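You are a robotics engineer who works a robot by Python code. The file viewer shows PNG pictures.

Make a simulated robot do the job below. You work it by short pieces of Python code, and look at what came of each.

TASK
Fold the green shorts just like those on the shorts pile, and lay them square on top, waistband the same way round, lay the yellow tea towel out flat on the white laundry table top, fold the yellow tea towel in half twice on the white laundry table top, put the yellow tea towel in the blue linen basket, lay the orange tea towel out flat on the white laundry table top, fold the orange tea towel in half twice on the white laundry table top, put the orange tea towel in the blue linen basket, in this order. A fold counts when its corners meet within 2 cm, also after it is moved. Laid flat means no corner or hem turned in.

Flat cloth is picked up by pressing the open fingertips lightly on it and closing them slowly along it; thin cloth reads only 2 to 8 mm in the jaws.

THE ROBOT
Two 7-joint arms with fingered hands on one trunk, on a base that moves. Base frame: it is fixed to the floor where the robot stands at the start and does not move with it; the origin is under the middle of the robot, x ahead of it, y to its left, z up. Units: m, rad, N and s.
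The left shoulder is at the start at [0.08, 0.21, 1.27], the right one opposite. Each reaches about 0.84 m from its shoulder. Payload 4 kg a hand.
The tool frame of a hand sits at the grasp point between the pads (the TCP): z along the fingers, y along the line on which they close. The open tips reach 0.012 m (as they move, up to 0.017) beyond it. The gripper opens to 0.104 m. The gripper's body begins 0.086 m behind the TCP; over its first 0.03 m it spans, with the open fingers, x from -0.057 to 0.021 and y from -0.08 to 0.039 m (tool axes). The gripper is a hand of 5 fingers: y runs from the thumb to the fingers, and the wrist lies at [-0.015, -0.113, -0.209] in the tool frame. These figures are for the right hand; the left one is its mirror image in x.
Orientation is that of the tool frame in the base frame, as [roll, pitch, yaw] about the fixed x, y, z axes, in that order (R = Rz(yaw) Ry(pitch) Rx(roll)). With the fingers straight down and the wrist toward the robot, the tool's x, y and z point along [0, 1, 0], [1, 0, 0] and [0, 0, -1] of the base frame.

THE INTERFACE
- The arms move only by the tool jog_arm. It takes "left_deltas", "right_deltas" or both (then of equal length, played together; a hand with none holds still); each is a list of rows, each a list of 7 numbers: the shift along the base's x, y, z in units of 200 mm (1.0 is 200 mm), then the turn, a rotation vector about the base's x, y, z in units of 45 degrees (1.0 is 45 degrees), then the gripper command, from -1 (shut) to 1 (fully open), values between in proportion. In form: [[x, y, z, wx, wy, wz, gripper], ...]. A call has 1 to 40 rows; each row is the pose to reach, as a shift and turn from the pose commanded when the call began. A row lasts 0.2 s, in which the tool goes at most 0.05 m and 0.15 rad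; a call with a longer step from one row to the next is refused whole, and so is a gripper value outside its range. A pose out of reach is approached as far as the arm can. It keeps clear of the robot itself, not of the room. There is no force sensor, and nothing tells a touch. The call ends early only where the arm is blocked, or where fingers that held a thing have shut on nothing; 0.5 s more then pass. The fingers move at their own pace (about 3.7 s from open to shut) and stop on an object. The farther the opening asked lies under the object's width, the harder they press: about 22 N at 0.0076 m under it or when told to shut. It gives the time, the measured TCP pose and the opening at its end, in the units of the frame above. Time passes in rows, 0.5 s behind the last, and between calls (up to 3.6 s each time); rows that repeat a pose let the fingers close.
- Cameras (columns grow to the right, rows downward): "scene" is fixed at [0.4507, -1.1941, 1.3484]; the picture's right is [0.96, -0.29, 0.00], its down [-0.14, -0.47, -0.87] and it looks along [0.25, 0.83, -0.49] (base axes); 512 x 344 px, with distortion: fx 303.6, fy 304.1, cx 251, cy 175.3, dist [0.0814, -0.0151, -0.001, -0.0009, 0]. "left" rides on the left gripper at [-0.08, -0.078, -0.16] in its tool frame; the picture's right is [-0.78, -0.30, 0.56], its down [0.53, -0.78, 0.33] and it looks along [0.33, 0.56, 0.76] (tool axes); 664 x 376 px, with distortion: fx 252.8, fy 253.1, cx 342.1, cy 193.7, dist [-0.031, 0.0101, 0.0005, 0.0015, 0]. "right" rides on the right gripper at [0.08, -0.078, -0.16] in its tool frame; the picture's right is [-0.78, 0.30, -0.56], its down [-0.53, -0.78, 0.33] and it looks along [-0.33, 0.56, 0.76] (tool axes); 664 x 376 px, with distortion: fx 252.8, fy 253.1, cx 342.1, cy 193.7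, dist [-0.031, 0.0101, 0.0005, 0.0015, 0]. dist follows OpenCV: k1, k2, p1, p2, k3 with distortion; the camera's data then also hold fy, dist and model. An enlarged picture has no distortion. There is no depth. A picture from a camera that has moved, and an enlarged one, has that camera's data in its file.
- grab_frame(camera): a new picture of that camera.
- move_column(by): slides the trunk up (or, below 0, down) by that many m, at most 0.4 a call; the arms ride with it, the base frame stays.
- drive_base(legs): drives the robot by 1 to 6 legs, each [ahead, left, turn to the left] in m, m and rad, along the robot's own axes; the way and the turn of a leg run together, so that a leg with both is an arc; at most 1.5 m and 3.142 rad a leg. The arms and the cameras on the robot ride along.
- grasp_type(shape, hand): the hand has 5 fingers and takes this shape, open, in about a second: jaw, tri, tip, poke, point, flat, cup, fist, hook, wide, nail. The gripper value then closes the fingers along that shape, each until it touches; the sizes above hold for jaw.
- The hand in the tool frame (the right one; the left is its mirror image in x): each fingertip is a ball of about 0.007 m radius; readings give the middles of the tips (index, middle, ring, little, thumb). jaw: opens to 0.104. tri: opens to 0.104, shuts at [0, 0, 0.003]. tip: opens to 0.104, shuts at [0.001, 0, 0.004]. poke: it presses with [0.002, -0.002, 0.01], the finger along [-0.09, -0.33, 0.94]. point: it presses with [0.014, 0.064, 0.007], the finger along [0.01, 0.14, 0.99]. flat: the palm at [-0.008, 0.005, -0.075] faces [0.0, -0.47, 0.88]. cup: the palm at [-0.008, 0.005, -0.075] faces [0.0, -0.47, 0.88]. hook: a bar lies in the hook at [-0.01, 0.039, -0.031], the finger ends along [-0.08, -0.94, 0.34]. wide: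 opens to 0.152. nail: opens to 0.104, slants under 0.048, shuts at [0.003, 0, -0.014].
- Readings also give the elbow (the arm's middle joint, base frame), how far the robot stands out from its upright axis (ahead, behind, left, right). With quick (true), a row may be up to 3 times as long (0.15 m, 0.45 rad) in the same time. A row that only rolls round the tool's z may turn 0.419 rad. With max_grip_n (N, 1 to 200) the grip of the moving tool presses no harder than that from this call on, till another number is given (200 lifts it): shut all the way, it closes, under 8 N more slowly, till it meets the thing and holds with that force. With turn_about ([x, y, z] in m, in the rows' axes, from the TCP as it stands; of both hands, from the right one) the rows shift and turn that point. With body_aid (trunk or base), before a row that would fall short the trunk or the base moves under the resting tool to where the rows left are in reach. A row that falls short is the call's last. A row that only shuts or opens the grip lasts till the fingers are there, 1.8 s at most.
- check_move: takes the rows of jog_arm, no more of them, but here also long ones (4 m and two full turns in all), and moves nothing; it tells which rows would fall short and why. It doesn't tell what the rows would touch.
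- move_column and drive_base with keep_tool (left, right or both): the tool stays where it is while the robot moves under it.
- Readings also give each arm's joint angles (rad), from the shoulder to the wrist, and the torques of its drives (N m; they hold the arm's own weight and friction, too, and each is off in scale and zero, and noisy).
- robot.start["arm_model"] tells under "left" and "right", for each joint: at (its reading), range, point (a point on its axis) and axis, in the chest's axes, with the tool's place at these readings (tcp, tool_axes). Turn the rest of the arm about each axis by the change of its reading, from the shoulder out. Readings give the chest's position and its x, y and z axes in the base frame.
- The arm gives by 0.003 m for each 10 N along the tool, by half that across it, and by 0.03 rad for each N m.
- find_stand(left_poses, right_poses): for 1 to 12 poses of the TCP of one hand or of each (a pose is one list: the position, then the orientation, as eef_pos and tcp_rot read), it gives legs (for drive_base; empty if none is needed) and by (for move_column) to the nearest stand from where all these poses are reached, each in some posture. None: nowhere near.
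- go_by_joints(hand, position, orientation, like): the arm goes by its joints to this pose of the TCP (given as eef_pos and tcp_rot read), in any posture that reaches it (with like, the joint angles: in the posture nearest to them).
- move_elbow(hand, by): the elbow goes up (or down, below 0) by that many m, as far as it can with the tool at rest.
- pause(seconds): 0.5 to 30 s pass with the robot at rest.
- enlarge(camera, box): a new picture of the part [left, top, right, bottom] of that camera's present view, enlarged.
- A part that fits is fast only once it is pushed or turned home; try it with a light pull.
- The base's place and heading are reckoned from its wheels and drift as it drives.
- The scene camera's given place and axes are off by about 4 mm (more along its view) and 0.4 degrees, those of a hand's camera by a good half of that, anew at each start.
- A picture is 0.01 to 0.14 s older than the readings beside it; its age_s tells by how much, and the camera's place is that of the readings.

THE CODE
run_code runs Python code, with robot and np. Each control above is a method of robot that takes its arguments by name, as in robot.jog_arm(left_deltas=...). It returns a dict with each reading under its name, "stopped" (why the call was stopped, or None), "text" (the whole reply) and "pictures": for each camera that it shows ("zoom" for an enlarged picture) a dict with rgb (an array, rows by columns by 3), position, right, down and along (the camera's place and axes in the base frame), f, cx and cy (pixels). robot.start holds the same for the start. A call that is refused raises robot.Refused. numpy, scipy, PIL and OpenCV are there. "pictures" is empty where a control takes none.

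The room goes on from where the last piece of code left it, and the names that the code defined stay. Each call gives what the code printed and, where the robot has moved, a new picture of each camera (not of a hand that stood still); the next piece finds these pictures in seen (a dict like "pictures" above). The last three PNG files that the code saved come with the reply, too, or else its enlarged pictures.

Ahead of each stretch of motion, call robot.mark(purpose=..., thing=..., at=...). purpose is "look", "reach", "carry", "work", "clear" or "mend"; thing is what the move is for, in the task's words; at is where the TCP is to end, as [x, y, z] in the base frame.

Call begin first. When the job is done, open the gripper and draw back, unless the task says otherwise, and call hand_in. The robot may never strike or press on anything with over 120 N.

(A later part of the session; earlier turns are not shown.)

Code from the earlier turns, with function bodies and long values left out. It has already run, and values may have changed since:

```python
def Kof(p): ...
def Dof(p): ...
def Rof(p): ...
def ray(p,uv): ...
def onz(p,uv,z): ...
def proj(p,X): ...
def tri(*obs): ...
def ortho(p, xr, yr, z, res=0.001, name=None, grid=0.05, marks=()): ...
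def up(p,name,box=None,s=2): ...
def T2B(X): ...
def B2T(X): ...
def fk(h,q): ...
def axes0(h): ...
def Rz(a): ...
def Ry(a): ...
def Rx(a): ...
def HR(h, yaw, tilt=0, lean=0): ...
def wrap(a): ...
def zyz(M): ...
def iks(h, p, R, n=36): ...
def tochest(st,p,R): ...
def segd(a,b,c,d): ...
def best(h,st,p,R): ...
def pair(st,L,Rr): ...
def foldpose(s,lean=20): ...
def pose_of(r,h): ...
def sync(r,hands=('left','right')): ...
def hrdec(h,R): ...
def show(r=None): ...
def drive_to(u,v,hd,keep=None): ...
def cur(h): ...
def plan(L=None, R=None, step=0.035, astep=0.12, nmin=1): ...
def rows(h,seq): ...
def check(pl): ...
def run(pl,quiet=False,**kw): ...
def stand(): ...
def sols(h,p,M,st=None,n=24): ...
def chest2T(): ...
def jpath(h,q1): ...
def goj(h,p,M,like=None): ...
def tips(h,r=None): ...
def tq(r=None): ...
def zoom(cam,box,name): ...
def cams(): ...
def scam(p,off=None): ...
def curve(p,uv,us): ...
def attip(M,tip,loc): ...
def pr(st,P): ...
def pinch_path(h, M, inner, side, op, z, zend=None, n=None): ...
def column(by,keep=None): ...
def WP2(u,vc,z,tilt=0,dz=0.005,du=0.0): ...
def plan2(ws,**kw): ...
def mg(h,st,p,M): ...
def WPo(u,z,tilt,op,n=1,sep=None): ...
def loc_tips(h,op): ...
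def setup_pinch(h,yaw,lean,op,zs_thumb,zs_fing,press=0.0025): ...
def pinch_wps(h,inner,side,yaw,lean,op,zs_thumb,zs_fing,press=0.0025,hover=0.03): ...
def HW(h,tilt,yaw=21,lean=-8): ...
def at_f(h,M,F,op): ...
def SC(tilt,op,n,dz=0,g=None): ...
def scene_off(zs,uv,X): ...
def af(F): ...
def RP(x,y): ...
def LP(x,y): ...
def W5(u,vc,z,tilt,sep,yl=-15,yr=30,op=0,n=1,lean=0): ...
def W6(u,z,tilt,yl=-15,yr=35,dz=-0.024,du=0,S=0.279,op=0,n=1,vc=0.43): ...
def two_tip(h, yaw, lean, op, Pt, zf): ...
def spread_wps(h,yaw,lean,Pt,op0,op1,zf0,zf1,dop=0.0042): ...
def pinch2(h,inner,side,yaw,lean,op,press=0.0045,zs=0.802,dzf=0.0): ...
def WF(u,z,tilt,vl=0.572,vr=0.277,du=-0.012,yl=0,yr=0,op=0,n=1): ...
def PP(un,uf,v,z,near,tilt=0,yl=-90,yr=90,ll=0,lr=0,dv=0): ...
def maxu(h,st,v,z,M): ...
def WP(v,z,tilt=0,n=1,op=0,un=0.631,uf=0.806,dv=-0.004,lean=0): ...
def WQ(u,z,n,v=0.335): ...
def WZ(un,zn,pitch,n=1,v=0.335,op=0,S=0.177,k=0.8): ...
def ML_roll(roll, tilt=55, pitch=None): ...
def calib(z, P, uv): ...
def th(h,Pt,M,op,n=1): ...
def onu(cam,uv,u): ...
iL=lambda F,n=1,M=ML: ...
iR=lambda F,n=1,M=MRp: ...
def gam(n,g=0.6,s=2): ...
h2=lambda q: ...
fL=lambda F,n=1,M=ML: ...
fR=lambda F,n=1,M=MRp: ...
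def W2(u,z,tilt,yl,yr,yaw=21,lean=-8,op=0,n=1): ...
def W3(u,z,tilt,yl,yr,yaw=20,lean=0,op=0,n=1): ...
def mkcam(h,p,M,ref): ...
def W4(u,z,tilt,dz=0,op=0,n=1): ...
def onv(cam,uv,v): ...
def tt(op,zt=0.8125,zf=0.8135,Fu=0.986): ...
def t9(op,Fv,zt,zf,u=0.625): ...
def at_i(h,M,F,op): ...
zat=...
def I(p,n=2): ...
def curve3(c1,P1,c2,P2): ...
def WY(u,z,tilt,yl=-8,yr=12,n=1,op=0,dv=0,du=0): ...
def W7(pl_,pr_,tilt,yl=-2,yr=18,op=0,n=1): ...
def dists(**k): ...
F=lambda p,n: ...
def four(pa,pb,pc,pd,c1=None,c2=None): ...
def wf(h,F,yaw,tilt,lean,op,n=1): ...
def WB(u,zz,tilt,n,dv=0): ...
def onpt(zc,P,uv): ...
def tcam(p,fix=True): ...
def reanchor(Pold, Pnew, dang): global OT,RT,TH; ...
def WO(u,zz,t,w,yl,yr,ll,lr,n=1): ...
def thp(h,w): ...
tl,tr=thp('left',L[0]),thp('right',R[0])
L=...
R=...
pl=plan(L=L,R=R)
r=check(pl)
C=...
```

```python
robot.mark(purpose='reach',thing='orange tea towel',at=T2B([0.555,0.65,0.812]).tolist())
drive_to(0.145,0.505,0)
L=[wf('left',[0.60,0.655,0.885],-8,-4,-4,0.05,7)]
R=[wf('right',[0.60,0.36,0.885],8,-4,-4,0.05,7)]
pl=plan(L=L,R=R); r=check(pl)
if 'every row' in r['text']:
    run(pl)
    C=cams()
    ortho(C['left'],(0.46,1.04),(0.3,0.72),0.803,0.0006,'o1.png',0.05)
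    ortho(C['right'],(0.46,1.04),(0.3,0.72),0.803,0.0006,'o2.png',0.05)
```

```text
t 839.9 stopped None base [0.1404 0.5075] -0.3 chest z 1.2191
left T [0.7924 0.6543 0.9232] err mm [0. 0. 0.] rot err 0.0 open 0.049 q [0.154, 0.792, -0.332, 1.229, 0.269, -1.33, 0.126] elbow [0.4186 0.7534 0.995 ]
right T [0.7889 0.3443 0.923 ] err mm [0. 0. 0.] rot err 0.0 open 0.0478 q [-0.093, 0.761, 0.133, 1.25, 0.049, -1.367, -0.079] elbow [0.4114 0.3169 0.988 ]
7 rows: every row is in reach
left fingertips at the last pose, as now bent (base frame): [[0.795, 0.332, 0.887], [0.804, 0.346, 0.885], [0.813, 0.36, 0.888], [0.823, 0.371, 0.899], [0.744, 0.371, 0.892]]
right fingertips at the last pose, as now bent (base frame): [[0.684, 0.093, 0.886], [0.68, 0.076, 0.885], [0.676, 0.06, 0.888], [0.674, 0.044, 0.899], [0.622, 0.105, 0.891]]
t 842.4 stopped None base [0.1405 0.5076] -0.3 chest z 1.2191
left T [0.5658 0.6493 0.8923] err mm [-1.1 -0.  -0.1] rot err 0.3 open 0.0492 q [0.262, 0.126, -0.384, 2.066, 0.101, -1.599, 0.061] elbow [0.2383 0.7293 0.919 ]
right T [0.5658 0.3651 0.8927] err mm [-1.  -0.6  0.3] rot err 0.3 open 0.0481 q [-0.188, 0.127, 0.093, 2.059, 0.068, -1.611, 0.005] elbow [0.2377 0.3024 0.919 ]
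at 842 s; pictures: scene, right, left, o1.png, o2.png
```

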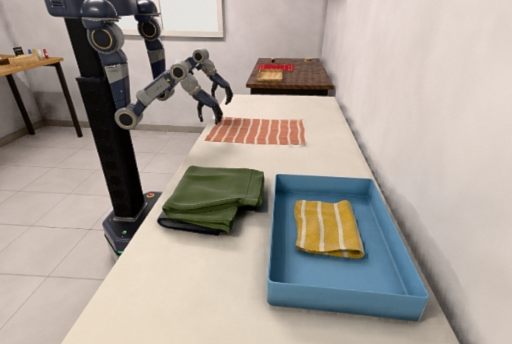

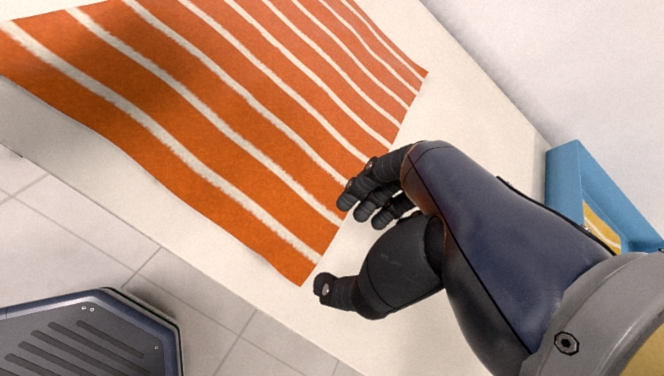

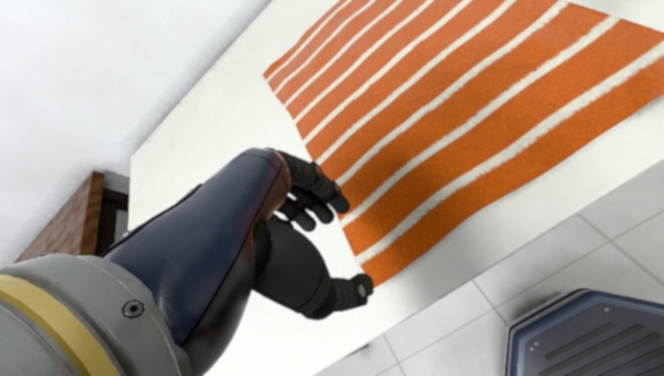

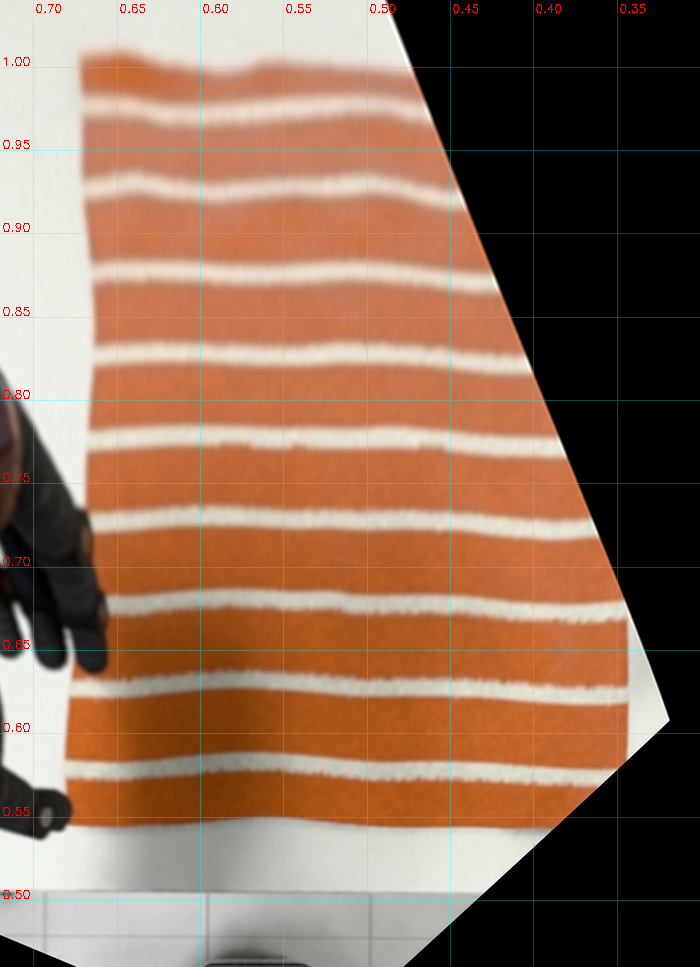

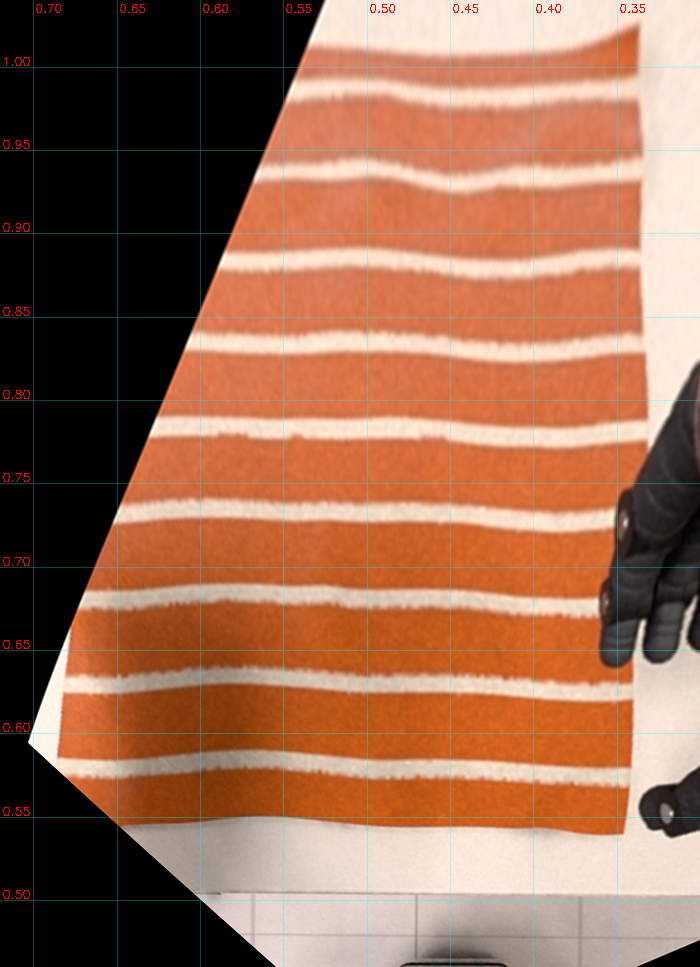

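```python
L=[wf('left',[0.581,0.668,0.825],-8,-7,-3,0.055,3),wf('left',[0.581,0.668,0.807],-8,-7,-3,0.055,3),wf('left',[0.513,0.669,0.807],-8,-7,-3,0.055,6),wf('left',[0.513,0.669,0.824],-8,5,-3,0.064,2)]
R=[wf('right',[0.577,0.359,0.825],8,-7,-3,0.055,3),wf('right',[0.577,0.359,0.807],8,-7,-3,0.055,3),wf('right',[0.513,0.358,0.807],8,-7,-3,0.055,6),wf('right',[0.513,0.358,0.824],8,5,-3,0.064,2)]
vl,vr=0.660,0.367
L+=[th('left',[0.436,vl+0.008,0.785],HR('left',-8,28,-2),0.066,4),th('left',[0.458,vl+0.004,0.758],HR('left',-8,54,0),0.066,4)]
R+=[th('right',[0.436,vr-0.008,0.785],HR('right',8,28,-2),0.066,4),th('right',[0.458,vr-0.004,0.758],HR('right',8,54,0),0.066,4)]
pl=plan(L=L,R=R); r=check(pl)
if 'every row' in r['text']:
    robot.mark(purpose='work',thing='orange tea towel',at=T2B(L[2][0]).tolist())
    run(plan(L=L[:4],R=R[:4]),quiet=True)
    robot.mark(purpose='reach',thing='orange tea towel',at=T2B([0.51,vl,0.82]).tolist())
    run(plan(L=L[4:],R=R[4:]))
    C=cams()
    z=zat('left',[0.485,0.66,0.795],200,'zl.png',0.8)
    z2=zat('right',[0.485,0.367,0.795],200,'zr.png',0.8)
    zs=zat('scene',[0.52,0.45,0.80],70,'zs.png',0.8)
```

```text
22 rows: every row is in reach
left fingertips at the last pose, as now bent (base frame): [[0.712, 0.384, 0.816], [0.721, 0.398, 0.816], [0.727, 0.414, 0.818], [0.728, 0.431, 0.827], [0.682, 0.41, 0.764]]
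right fingertips at the last pose, as now bent (base frame): [[0.596, 0.132, 0.815], [0.592, 0.116, 0.816], [0.584, 0.1, 0.818], [0.571, 0.088, 0.827], [0.558, 0.137, 0.765]]
t 849.3 stopped None base [0.1405 0.5076] -0.3 chest z 1.2193
left T [0.4781 0.6611 0.7923] err mm [-1.2  0.  -0.2] rot err 0.1 open 0.0646 q [-0.536, -0.717, 0.019, 1.569, 0.543, 0.81, -0.387] elbow [0.0381 0.8258 1.007 ]
right T [0.4789 0.3662 0.7918] err mm [-0.4  0.2 -0.7] rot err 0.2 open 0.0672 q [-0.021, -0.712, -0.075, 1.564, -0.093, 0.731, 0.021] elbow [0.0095 0.2916 1.005 ]
at 849 s; pictures: scene, right, left, zl.png, zr.png, zs.png
```

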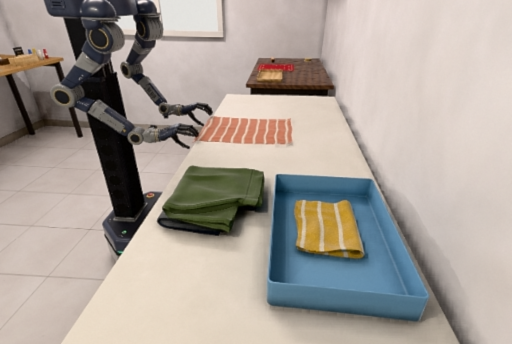

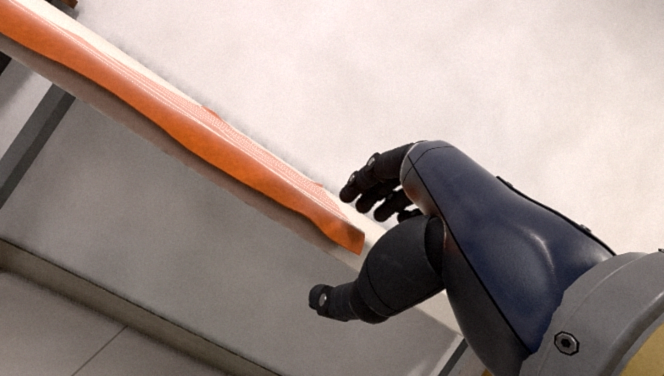

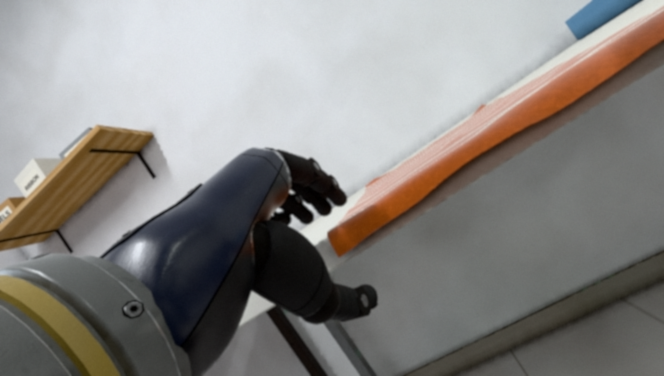

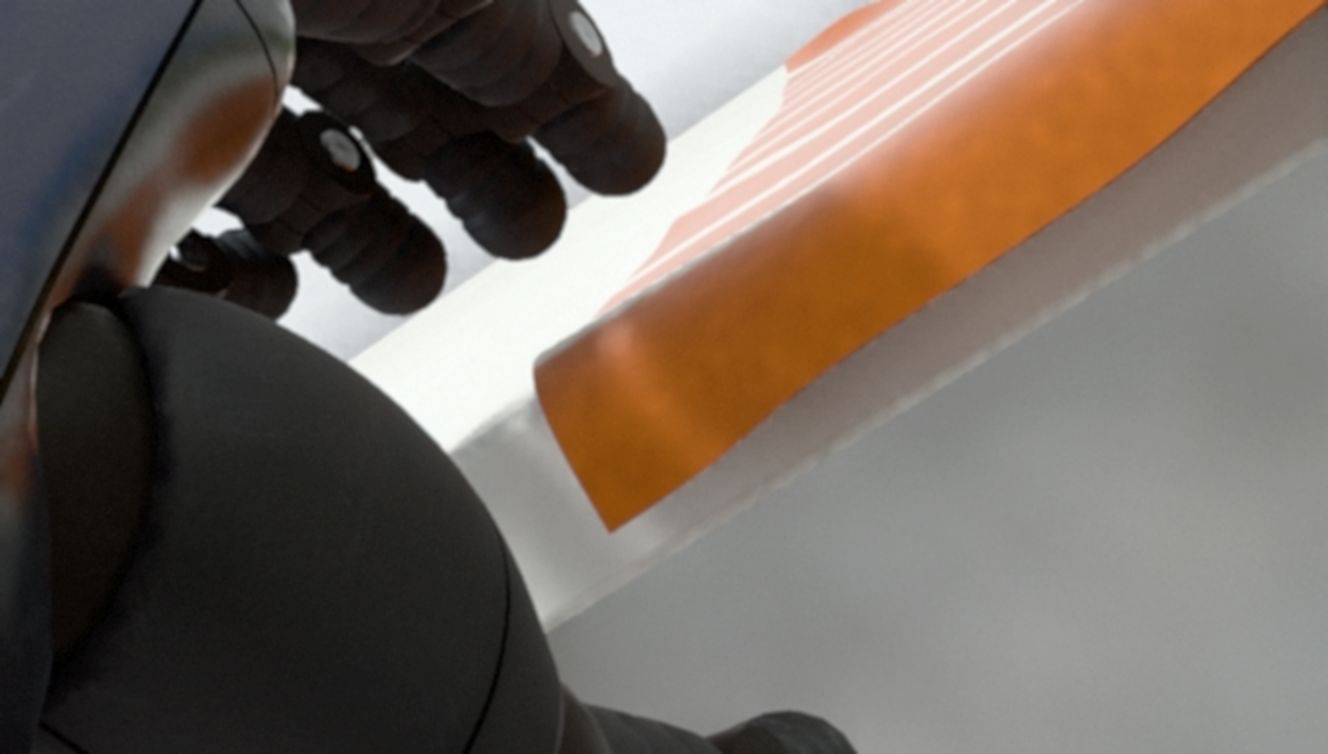

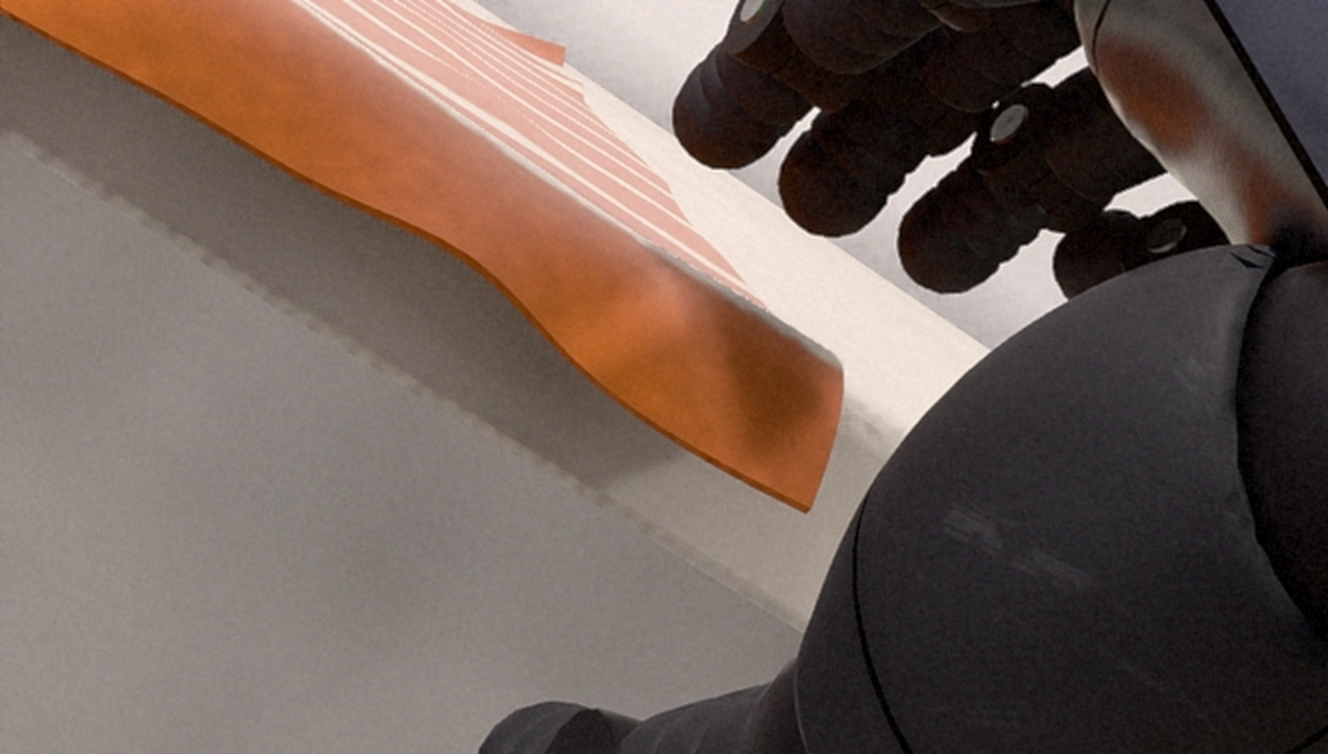

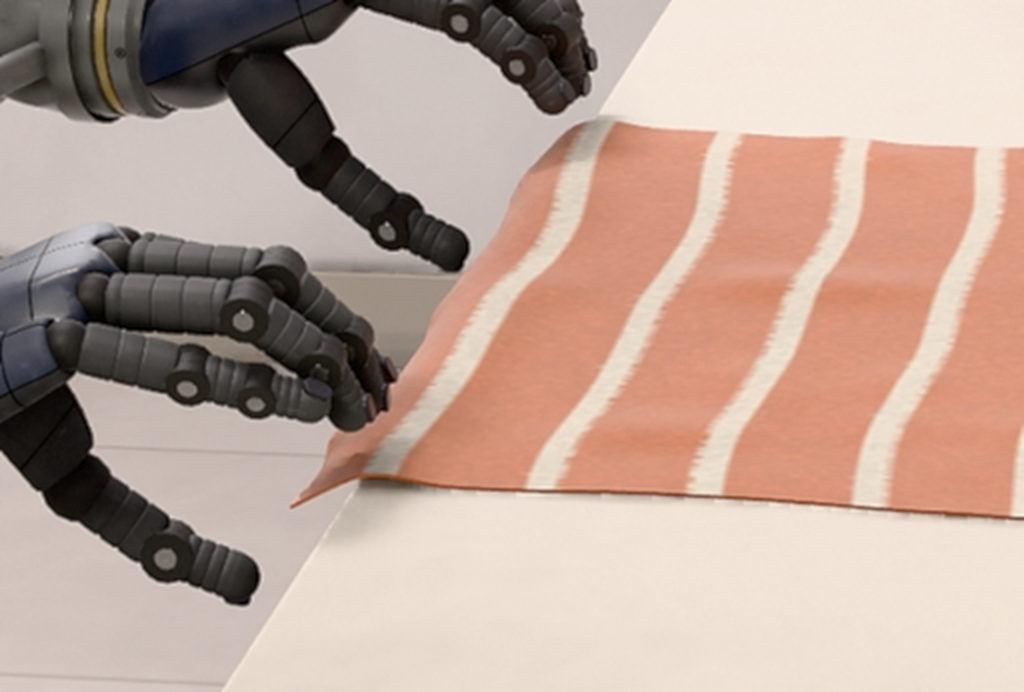

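```python
kl=onu(z,h2((610,531)),0.482); kr=onu(z2,h2((808,511)),0.480); print(kl,kr, onu(z,h2((537,368)),0.503), onu(z2,h2((842,375)),0.503))
vl,vr=kl[1]-0.022,kr[1]+0.022
def scoop(h,v,yaw,uf=0.504):
    d=uf-0.504
    return [th(h,[0.491+d,v,0.766],HR(h,yaw,54,0),0.052,3),th(h,[0.492+d,v,0.785],HR(h,yaw,48,0),0.029,5),th(h,[0.493+d,v,0.799],HR(h,yaw,35,0),0.0135,4),th(h,[0.497+d,v,0.809],HR(h,yaw,22,0),0.0,4),th(h,[0.499+d,v,0.813],HR(h,yaw,20,0),0.0,2)]
L=scoop('left',vl,-8); R=scoop('right',vr,8)
for w in L: print((w[0]+w[1]@loc_tips('left',w[2])[1]).round(4))
pl=plan(L=L,R=R); r=check(pl)
if 'every row' in r['text']:
    run(pl,max_grip_n=20)
    C=cams()
    z=zat('left',[0.50,0.66,0.82],200,'zl.png',0.8)
    z2=zat('right',[0.50,0.367,0.82],200,'zr.png',0.8)
    zs=zat('scene',[0.52,0.45,0.80],70,'zs.png',0.8)
```

```text
[0.482  0.6756 0.7837] [0.48   0.345  0.7913] [0.503  0.6788 0.8026] [0.503  0.3423 0.805 ]
[0.5327 0.6583 0.8193]
[0.5237 0.6597 0.8167]
[0.5184 0.6606 0.8141]
[0.5128 0.6619 0.8132]
[0.5149 0.6619 0.8167]
18 rows: every row is in reach
left fingertips at the last pose, as now bent (base frame): [[0.745, 0.357, 0.828], [0.755, 0.371, 0.828], [0.763, 0.386, 0.832], [0.769, 0.399, 0.844], [0.685, 0.403, 0.801]]
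right fingertips at the last pose, as now bent (base frame): [[0.636, 0.118, 0.828], [0.632, 0.102, 0.828], [0.626, 0.086, 0.832], [0.62, 0.072, 0.844], [0.562, 0.134, 0.801]]
t 853.7 stopped None base [0.1405 0.5076] -0.3 chest z 1.2196
left T [0.5042 0.6525 0.8184] err mm [-0.8 -0.2  0.1] rot err 0.4 open 0.0046 q [0.394, -0.672, -0.278, 2.086, 0.346, -0.513, -0.618] elbow [0.0327 0.6452 0.997 ]
right T [0.505  0.3674 0.8176] err mm [-0.  -0.5 -0.7] rot err 0.3 open 0.0014 q [-0.08, -0.607, -0.091, 2.079, -0.079, -0.478, 0.037] elbow [0.0333 0.2804 0.985 ]
at 854 s; pictures: scene, right, left, zl.png, zr.png, zs.png
```

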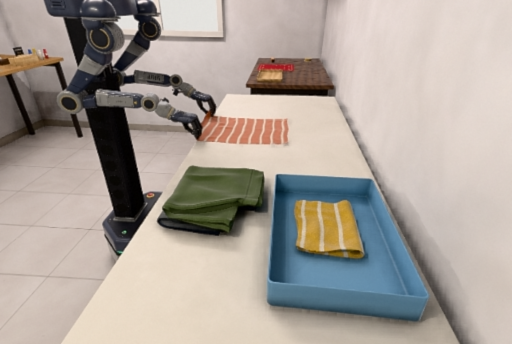

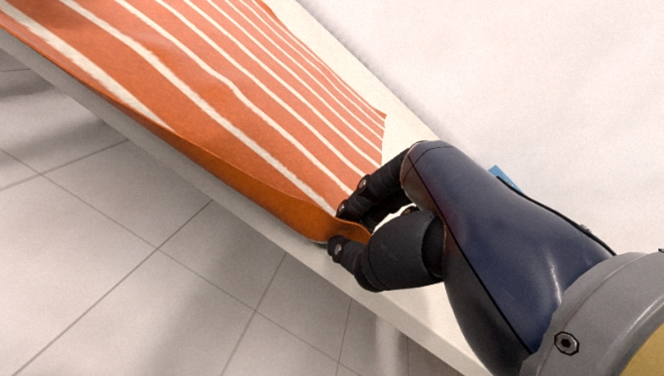

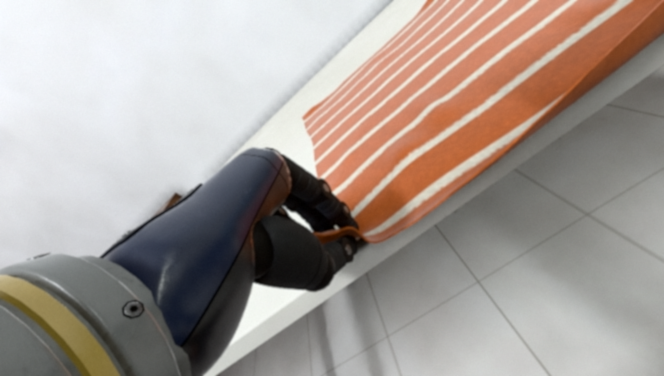

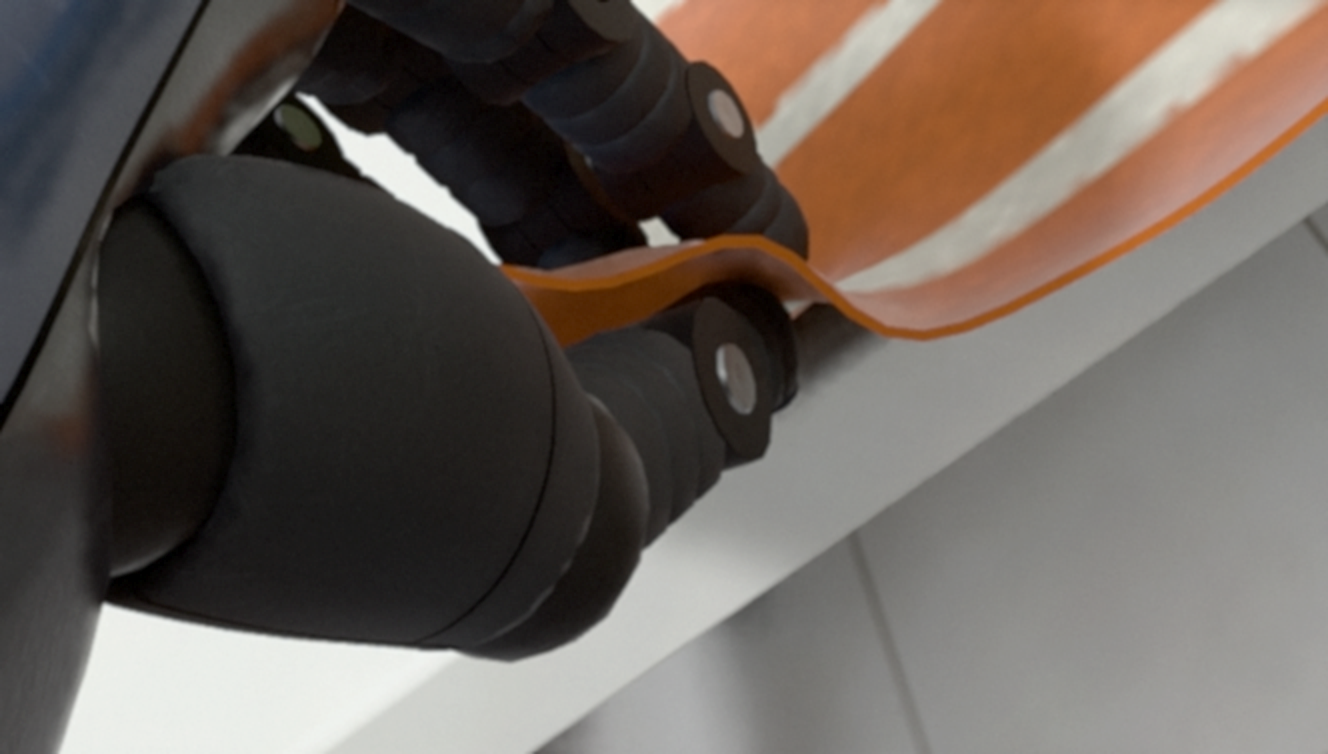

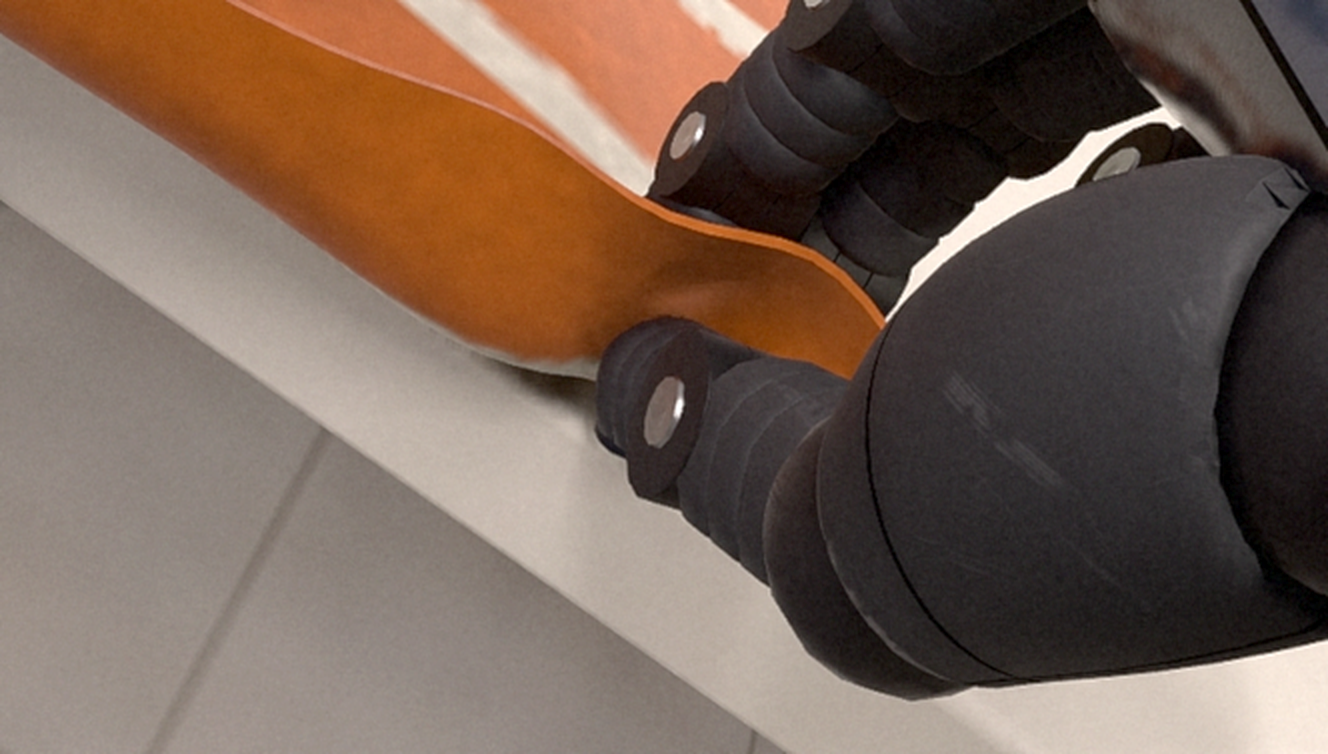

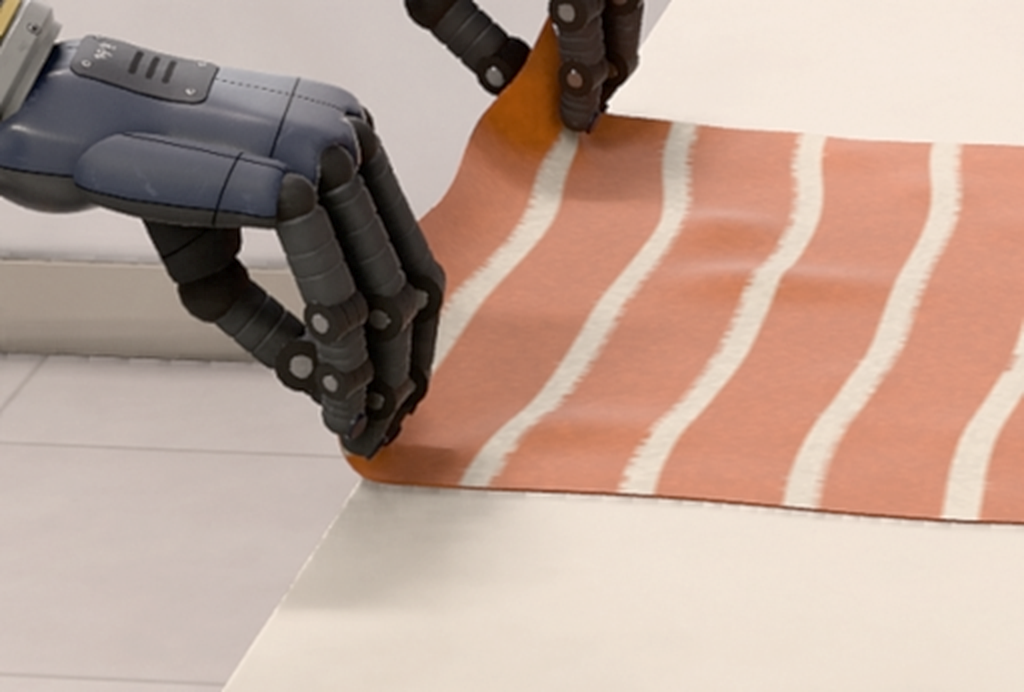

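```python
vc=0.510
W=[WO(0.455,0.832,26,0.289,-8,8,0,0,4),WO(0.478,0.875,28,0.289,-8,8,0,0,2),WO(0.55,0.935,24,0.289,-6,6,-2,-2,4),WO(0.63,0.955,15,0.289,-3,3,-4,-4,3),WO(0.71,0.935,5,0.289,0,0,-6,-6,3),WO(0.775,0.885,-4,0.289,2,-2,-6,-6,4)]
L=[w[0] for w in W]; R=[w[1] for w in W]
Wend=WO(0.84,0.82,-10,0.289,2,-2,-6,-6,4)
pl=plan(L=L+[Wend[0]],R=R+[Wend[1]]); r=check(pl)
if 'every row' in r['text']:
    robot.mark(purpose='work',thing='orange tea towel',at=T2B(Wend[0][0]).tolist())
    run(plan(L=L,R=R))
    C=cams()
    zs=zat('scene',[0.72,0.45,0.83],110,'zs.png',0.8)
    ortho(C['left'],(0.66,0.94),(0.3,0.72),0.803,0.0005,'o1.png',0.05)
    ortho(C['right'],(0.66,0.94),(0.3,0.72),0.803,0.0005,'o2.png',0.05)
```

```text
24 rows: every row is in reach
left fingertips at the last pose, as now bent (base frame): [[1.028, 0.236, 0.815], [1.032, 0.252, 0.814], [1.036, 0.27, 0.816], [1.045, 0.282, 0.826], [1.019, 0.245, 0.819]]
right fingertips at the last pose, as now bent (base frame): [[0.911, -0.017, 0.816], [0.898, -0.027, 0.814], [0.889, -0.043, 0.816], [0.885, -0.059, 0.827], [0.898, -0.015, 0.82]]
t 859.0 stopped None base [0.1405 0.5076] -0.3 chest z 1.2196
left T [0.7743 0.6546 0.8848] err mm [-0.7  0.1 -0.2] rot err 0.3 open 0.003 q [0.29, 0.768, -0.609, 1.234, 0.321, -1.297, 0.384] elbow [0.4066 0.7842 0.993 ]
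right T [0.775  0.3654 0.8848] err mm [ 0.  -0.1 -0.2] rot err 0.3 open 0.0 q [-0.07, 0.7, -0.017, 1.225, 0.026, -1.335, 0.162] elbow [0.3972 0.3093 0.977 ]
at 859 s; pictures: scene, right, left, zs.png, o1.png, o2.png
```

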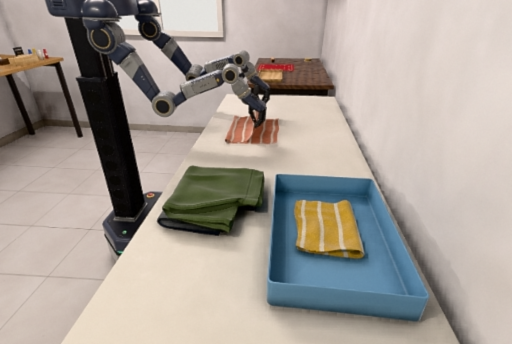

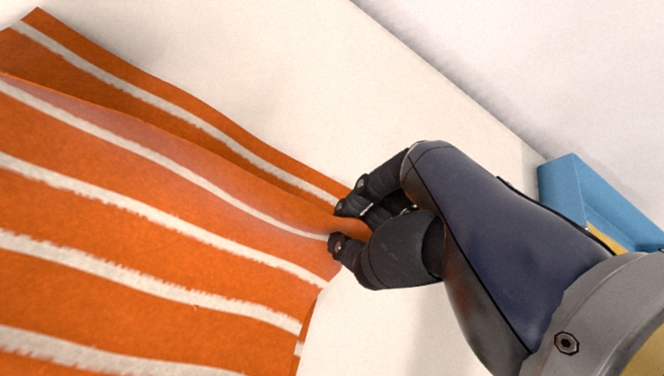

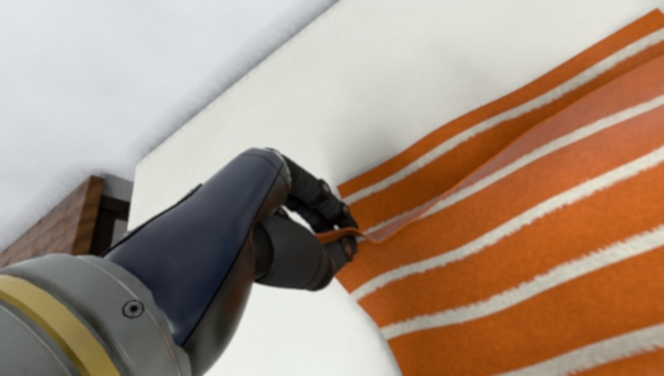

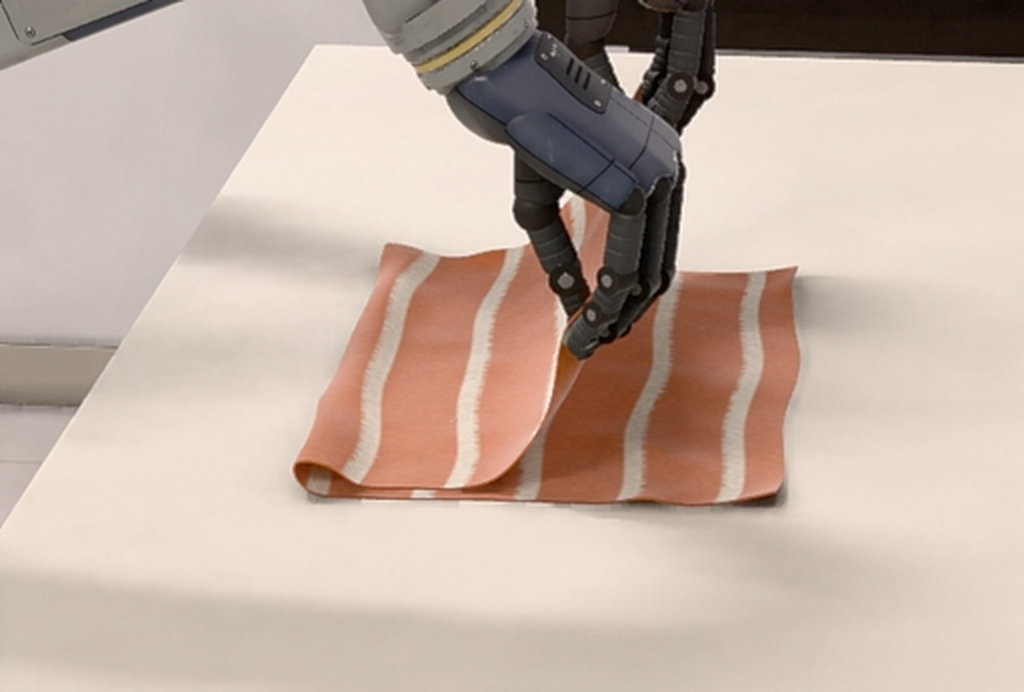

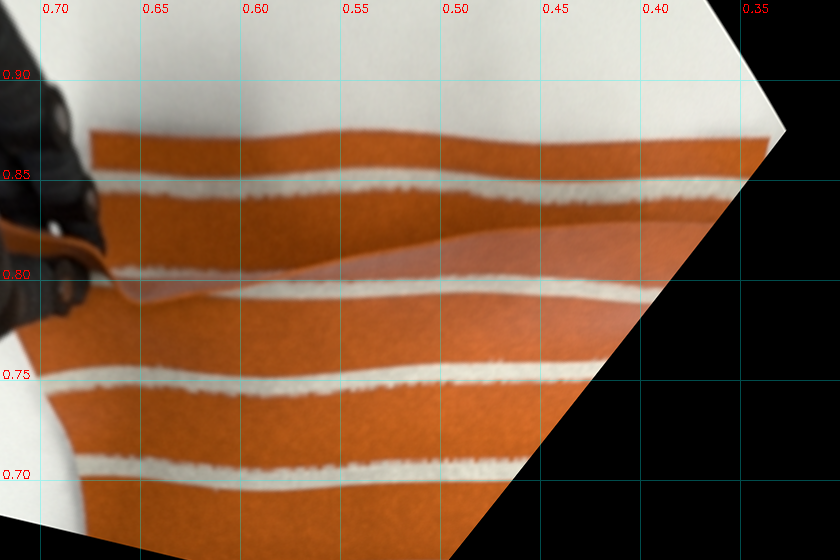

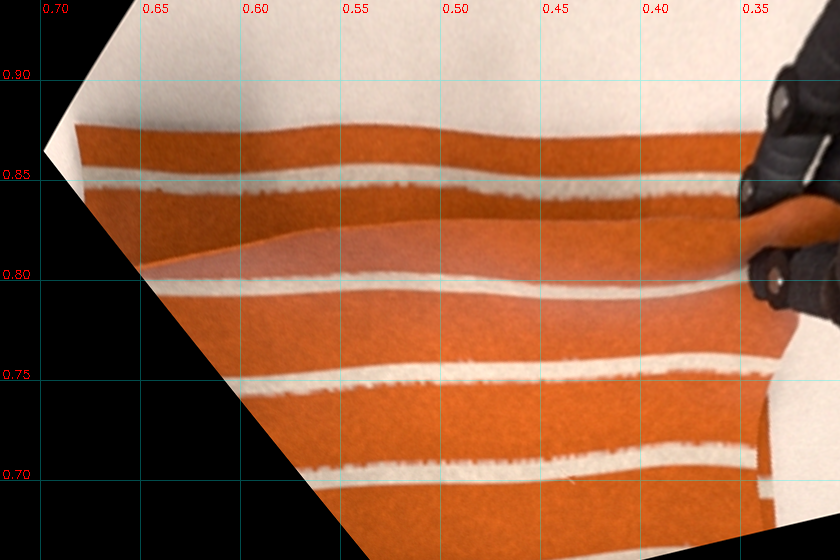

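```python
L=[([0.812,0.654,0.848],HR('left',2,-8,-6),0,3),([0.832,0.6535,0.821],HR('left',2,-10,-6),0,3)]
R=[([0.810,0.3645,0.848],HR('right',-2,-8,-6),0,3),([0.830,0.3645,0.821],HR('right',-2,-10,-6),0,3)]
run(plan(L=L,R=R))
C=cams()
zs=zat('scene',[0.75,0.40,0.82],90,'zs.png',0.8)
ortho(C['left'],(0.66,0.94),(0.45,0.72),0.806,0.0003,'o1.png',0.02)
ortho(C['right'],(0.66,0.94),(0.3,0.57),0.806,0.0003,'o2.png',0.02)
```

```text
t 861.6 stopped None base [0.1405 0.5076] -0.3 chest z 1.2196
left T [0.8318 0.6536 0.8204] err mm [-0.2  0.1 -0.6] rot err 0.3 open 0.0028 q [0.122, 0.976, -0.555, 0.635, 0.426, -1.049, 0.286] elbow [0.4567 0.7565 1.037 ]
right T [0.8296 0.3639 0.8208] err mm [-0.4 -0.6 -0.2] rot err 0.3 open 0.0 q [-0.061, 0.93, -0.005, 0.646, 0.052, -1.089, 0.127] elbow [0.4483 0.3107 1.024 ]
at 862 s; pictures: scene, right, left, zs.png, o1.png, o2.png
```

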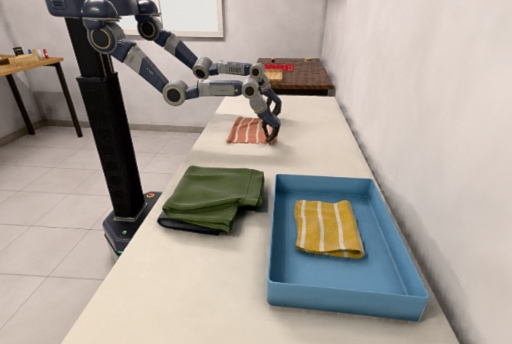

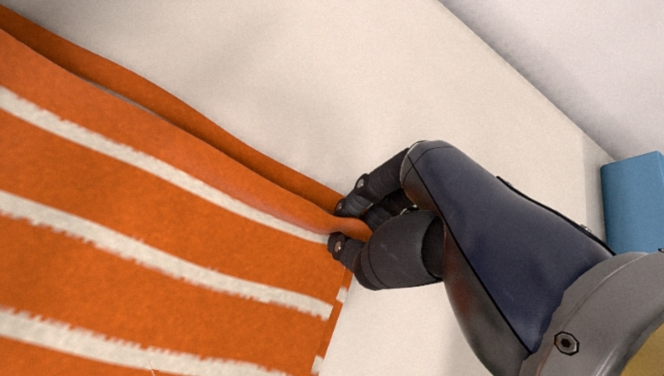

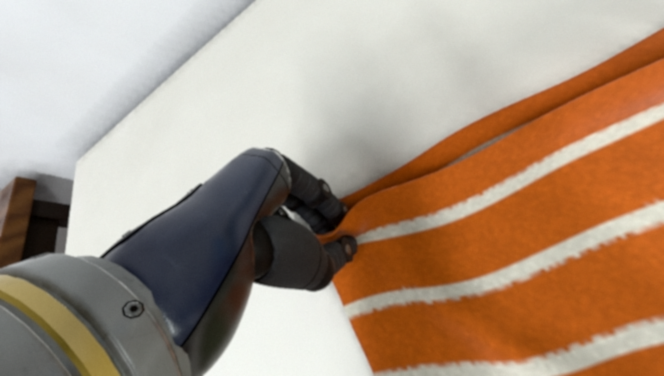

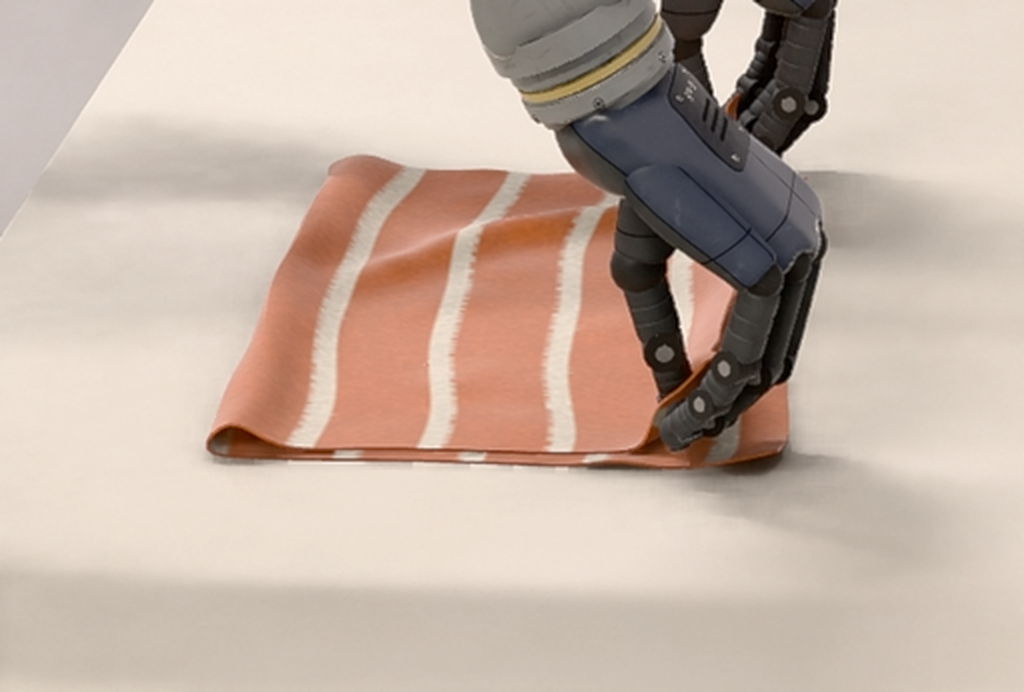

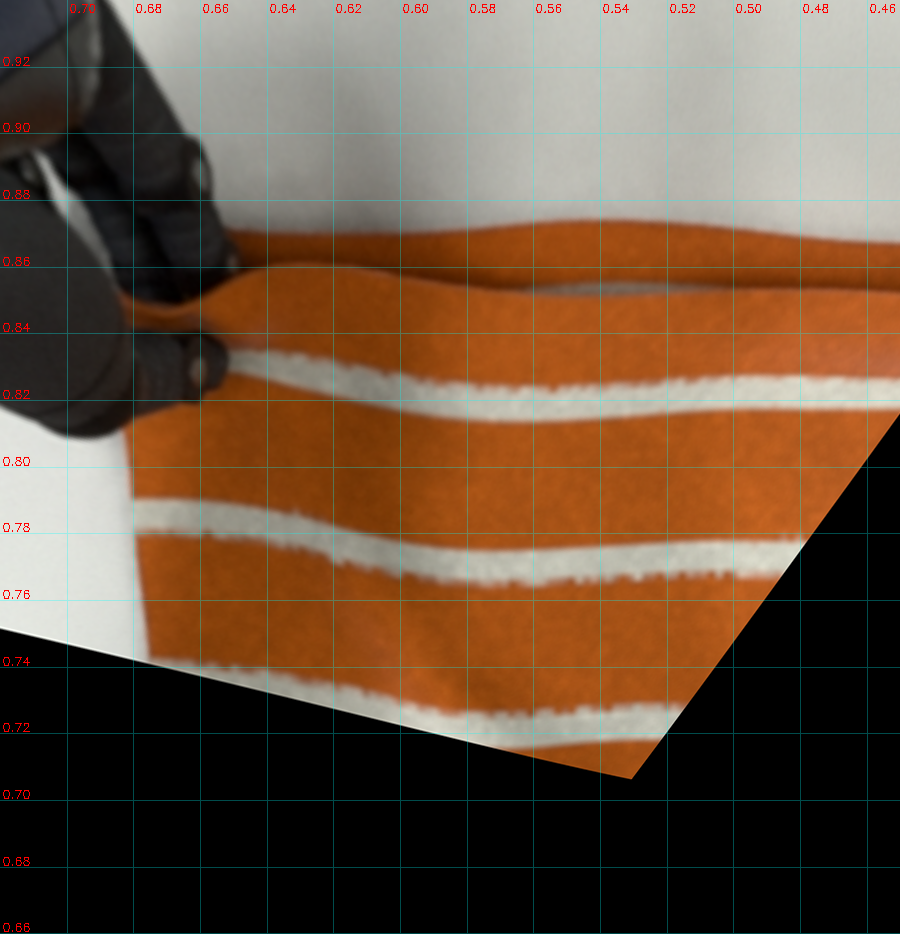

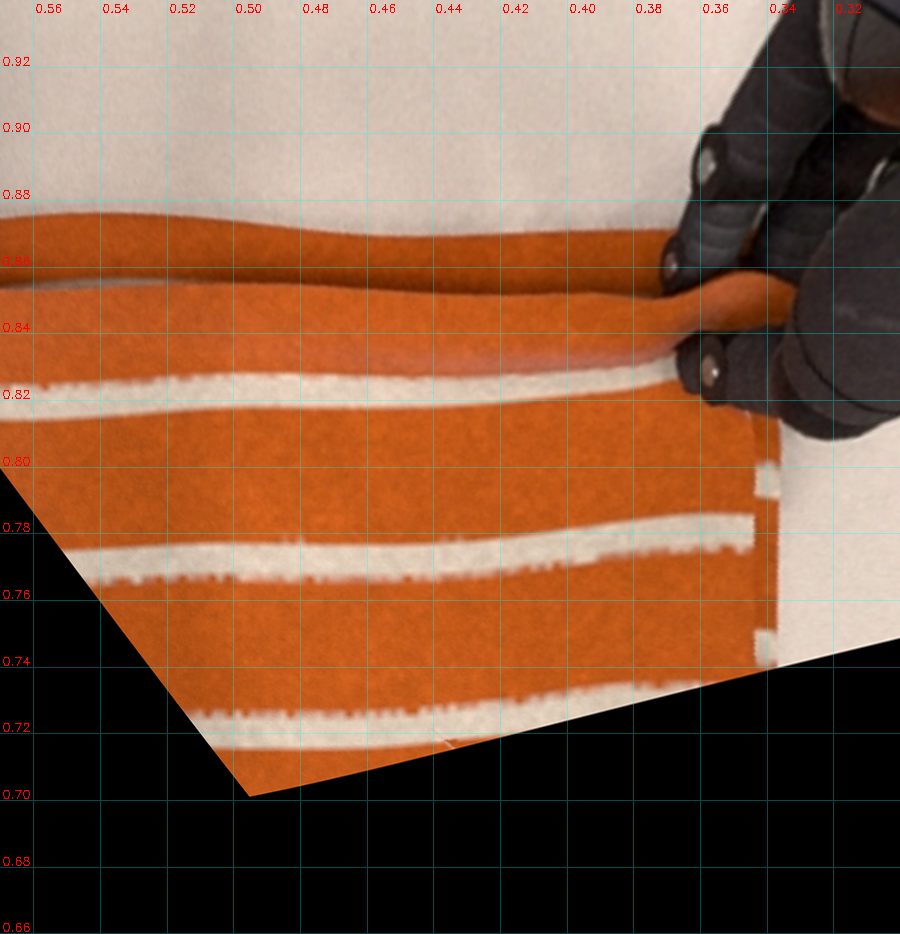

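```python
L=[([0.836,0.649,0.820],HR('left',2,-10,-6),0,2)]; R=[([0.836,0.3575,0.820],HR('right',-2,-10,-6),0,2)]
run(plan(L=L,R=R),quiet=True)
C=cams()
ortho(C['left'],(0.72,0.9),(0.54,0.72),0.806,0.0003,'o1.png',0.02)
ortho(C['right'],(0.72,0.9),(0.3,0.48),0.806,0.0003,'o2.png',0.02)
```

```text
at 862 s; pictures: scene, right, left, o1.png, o2.png
```

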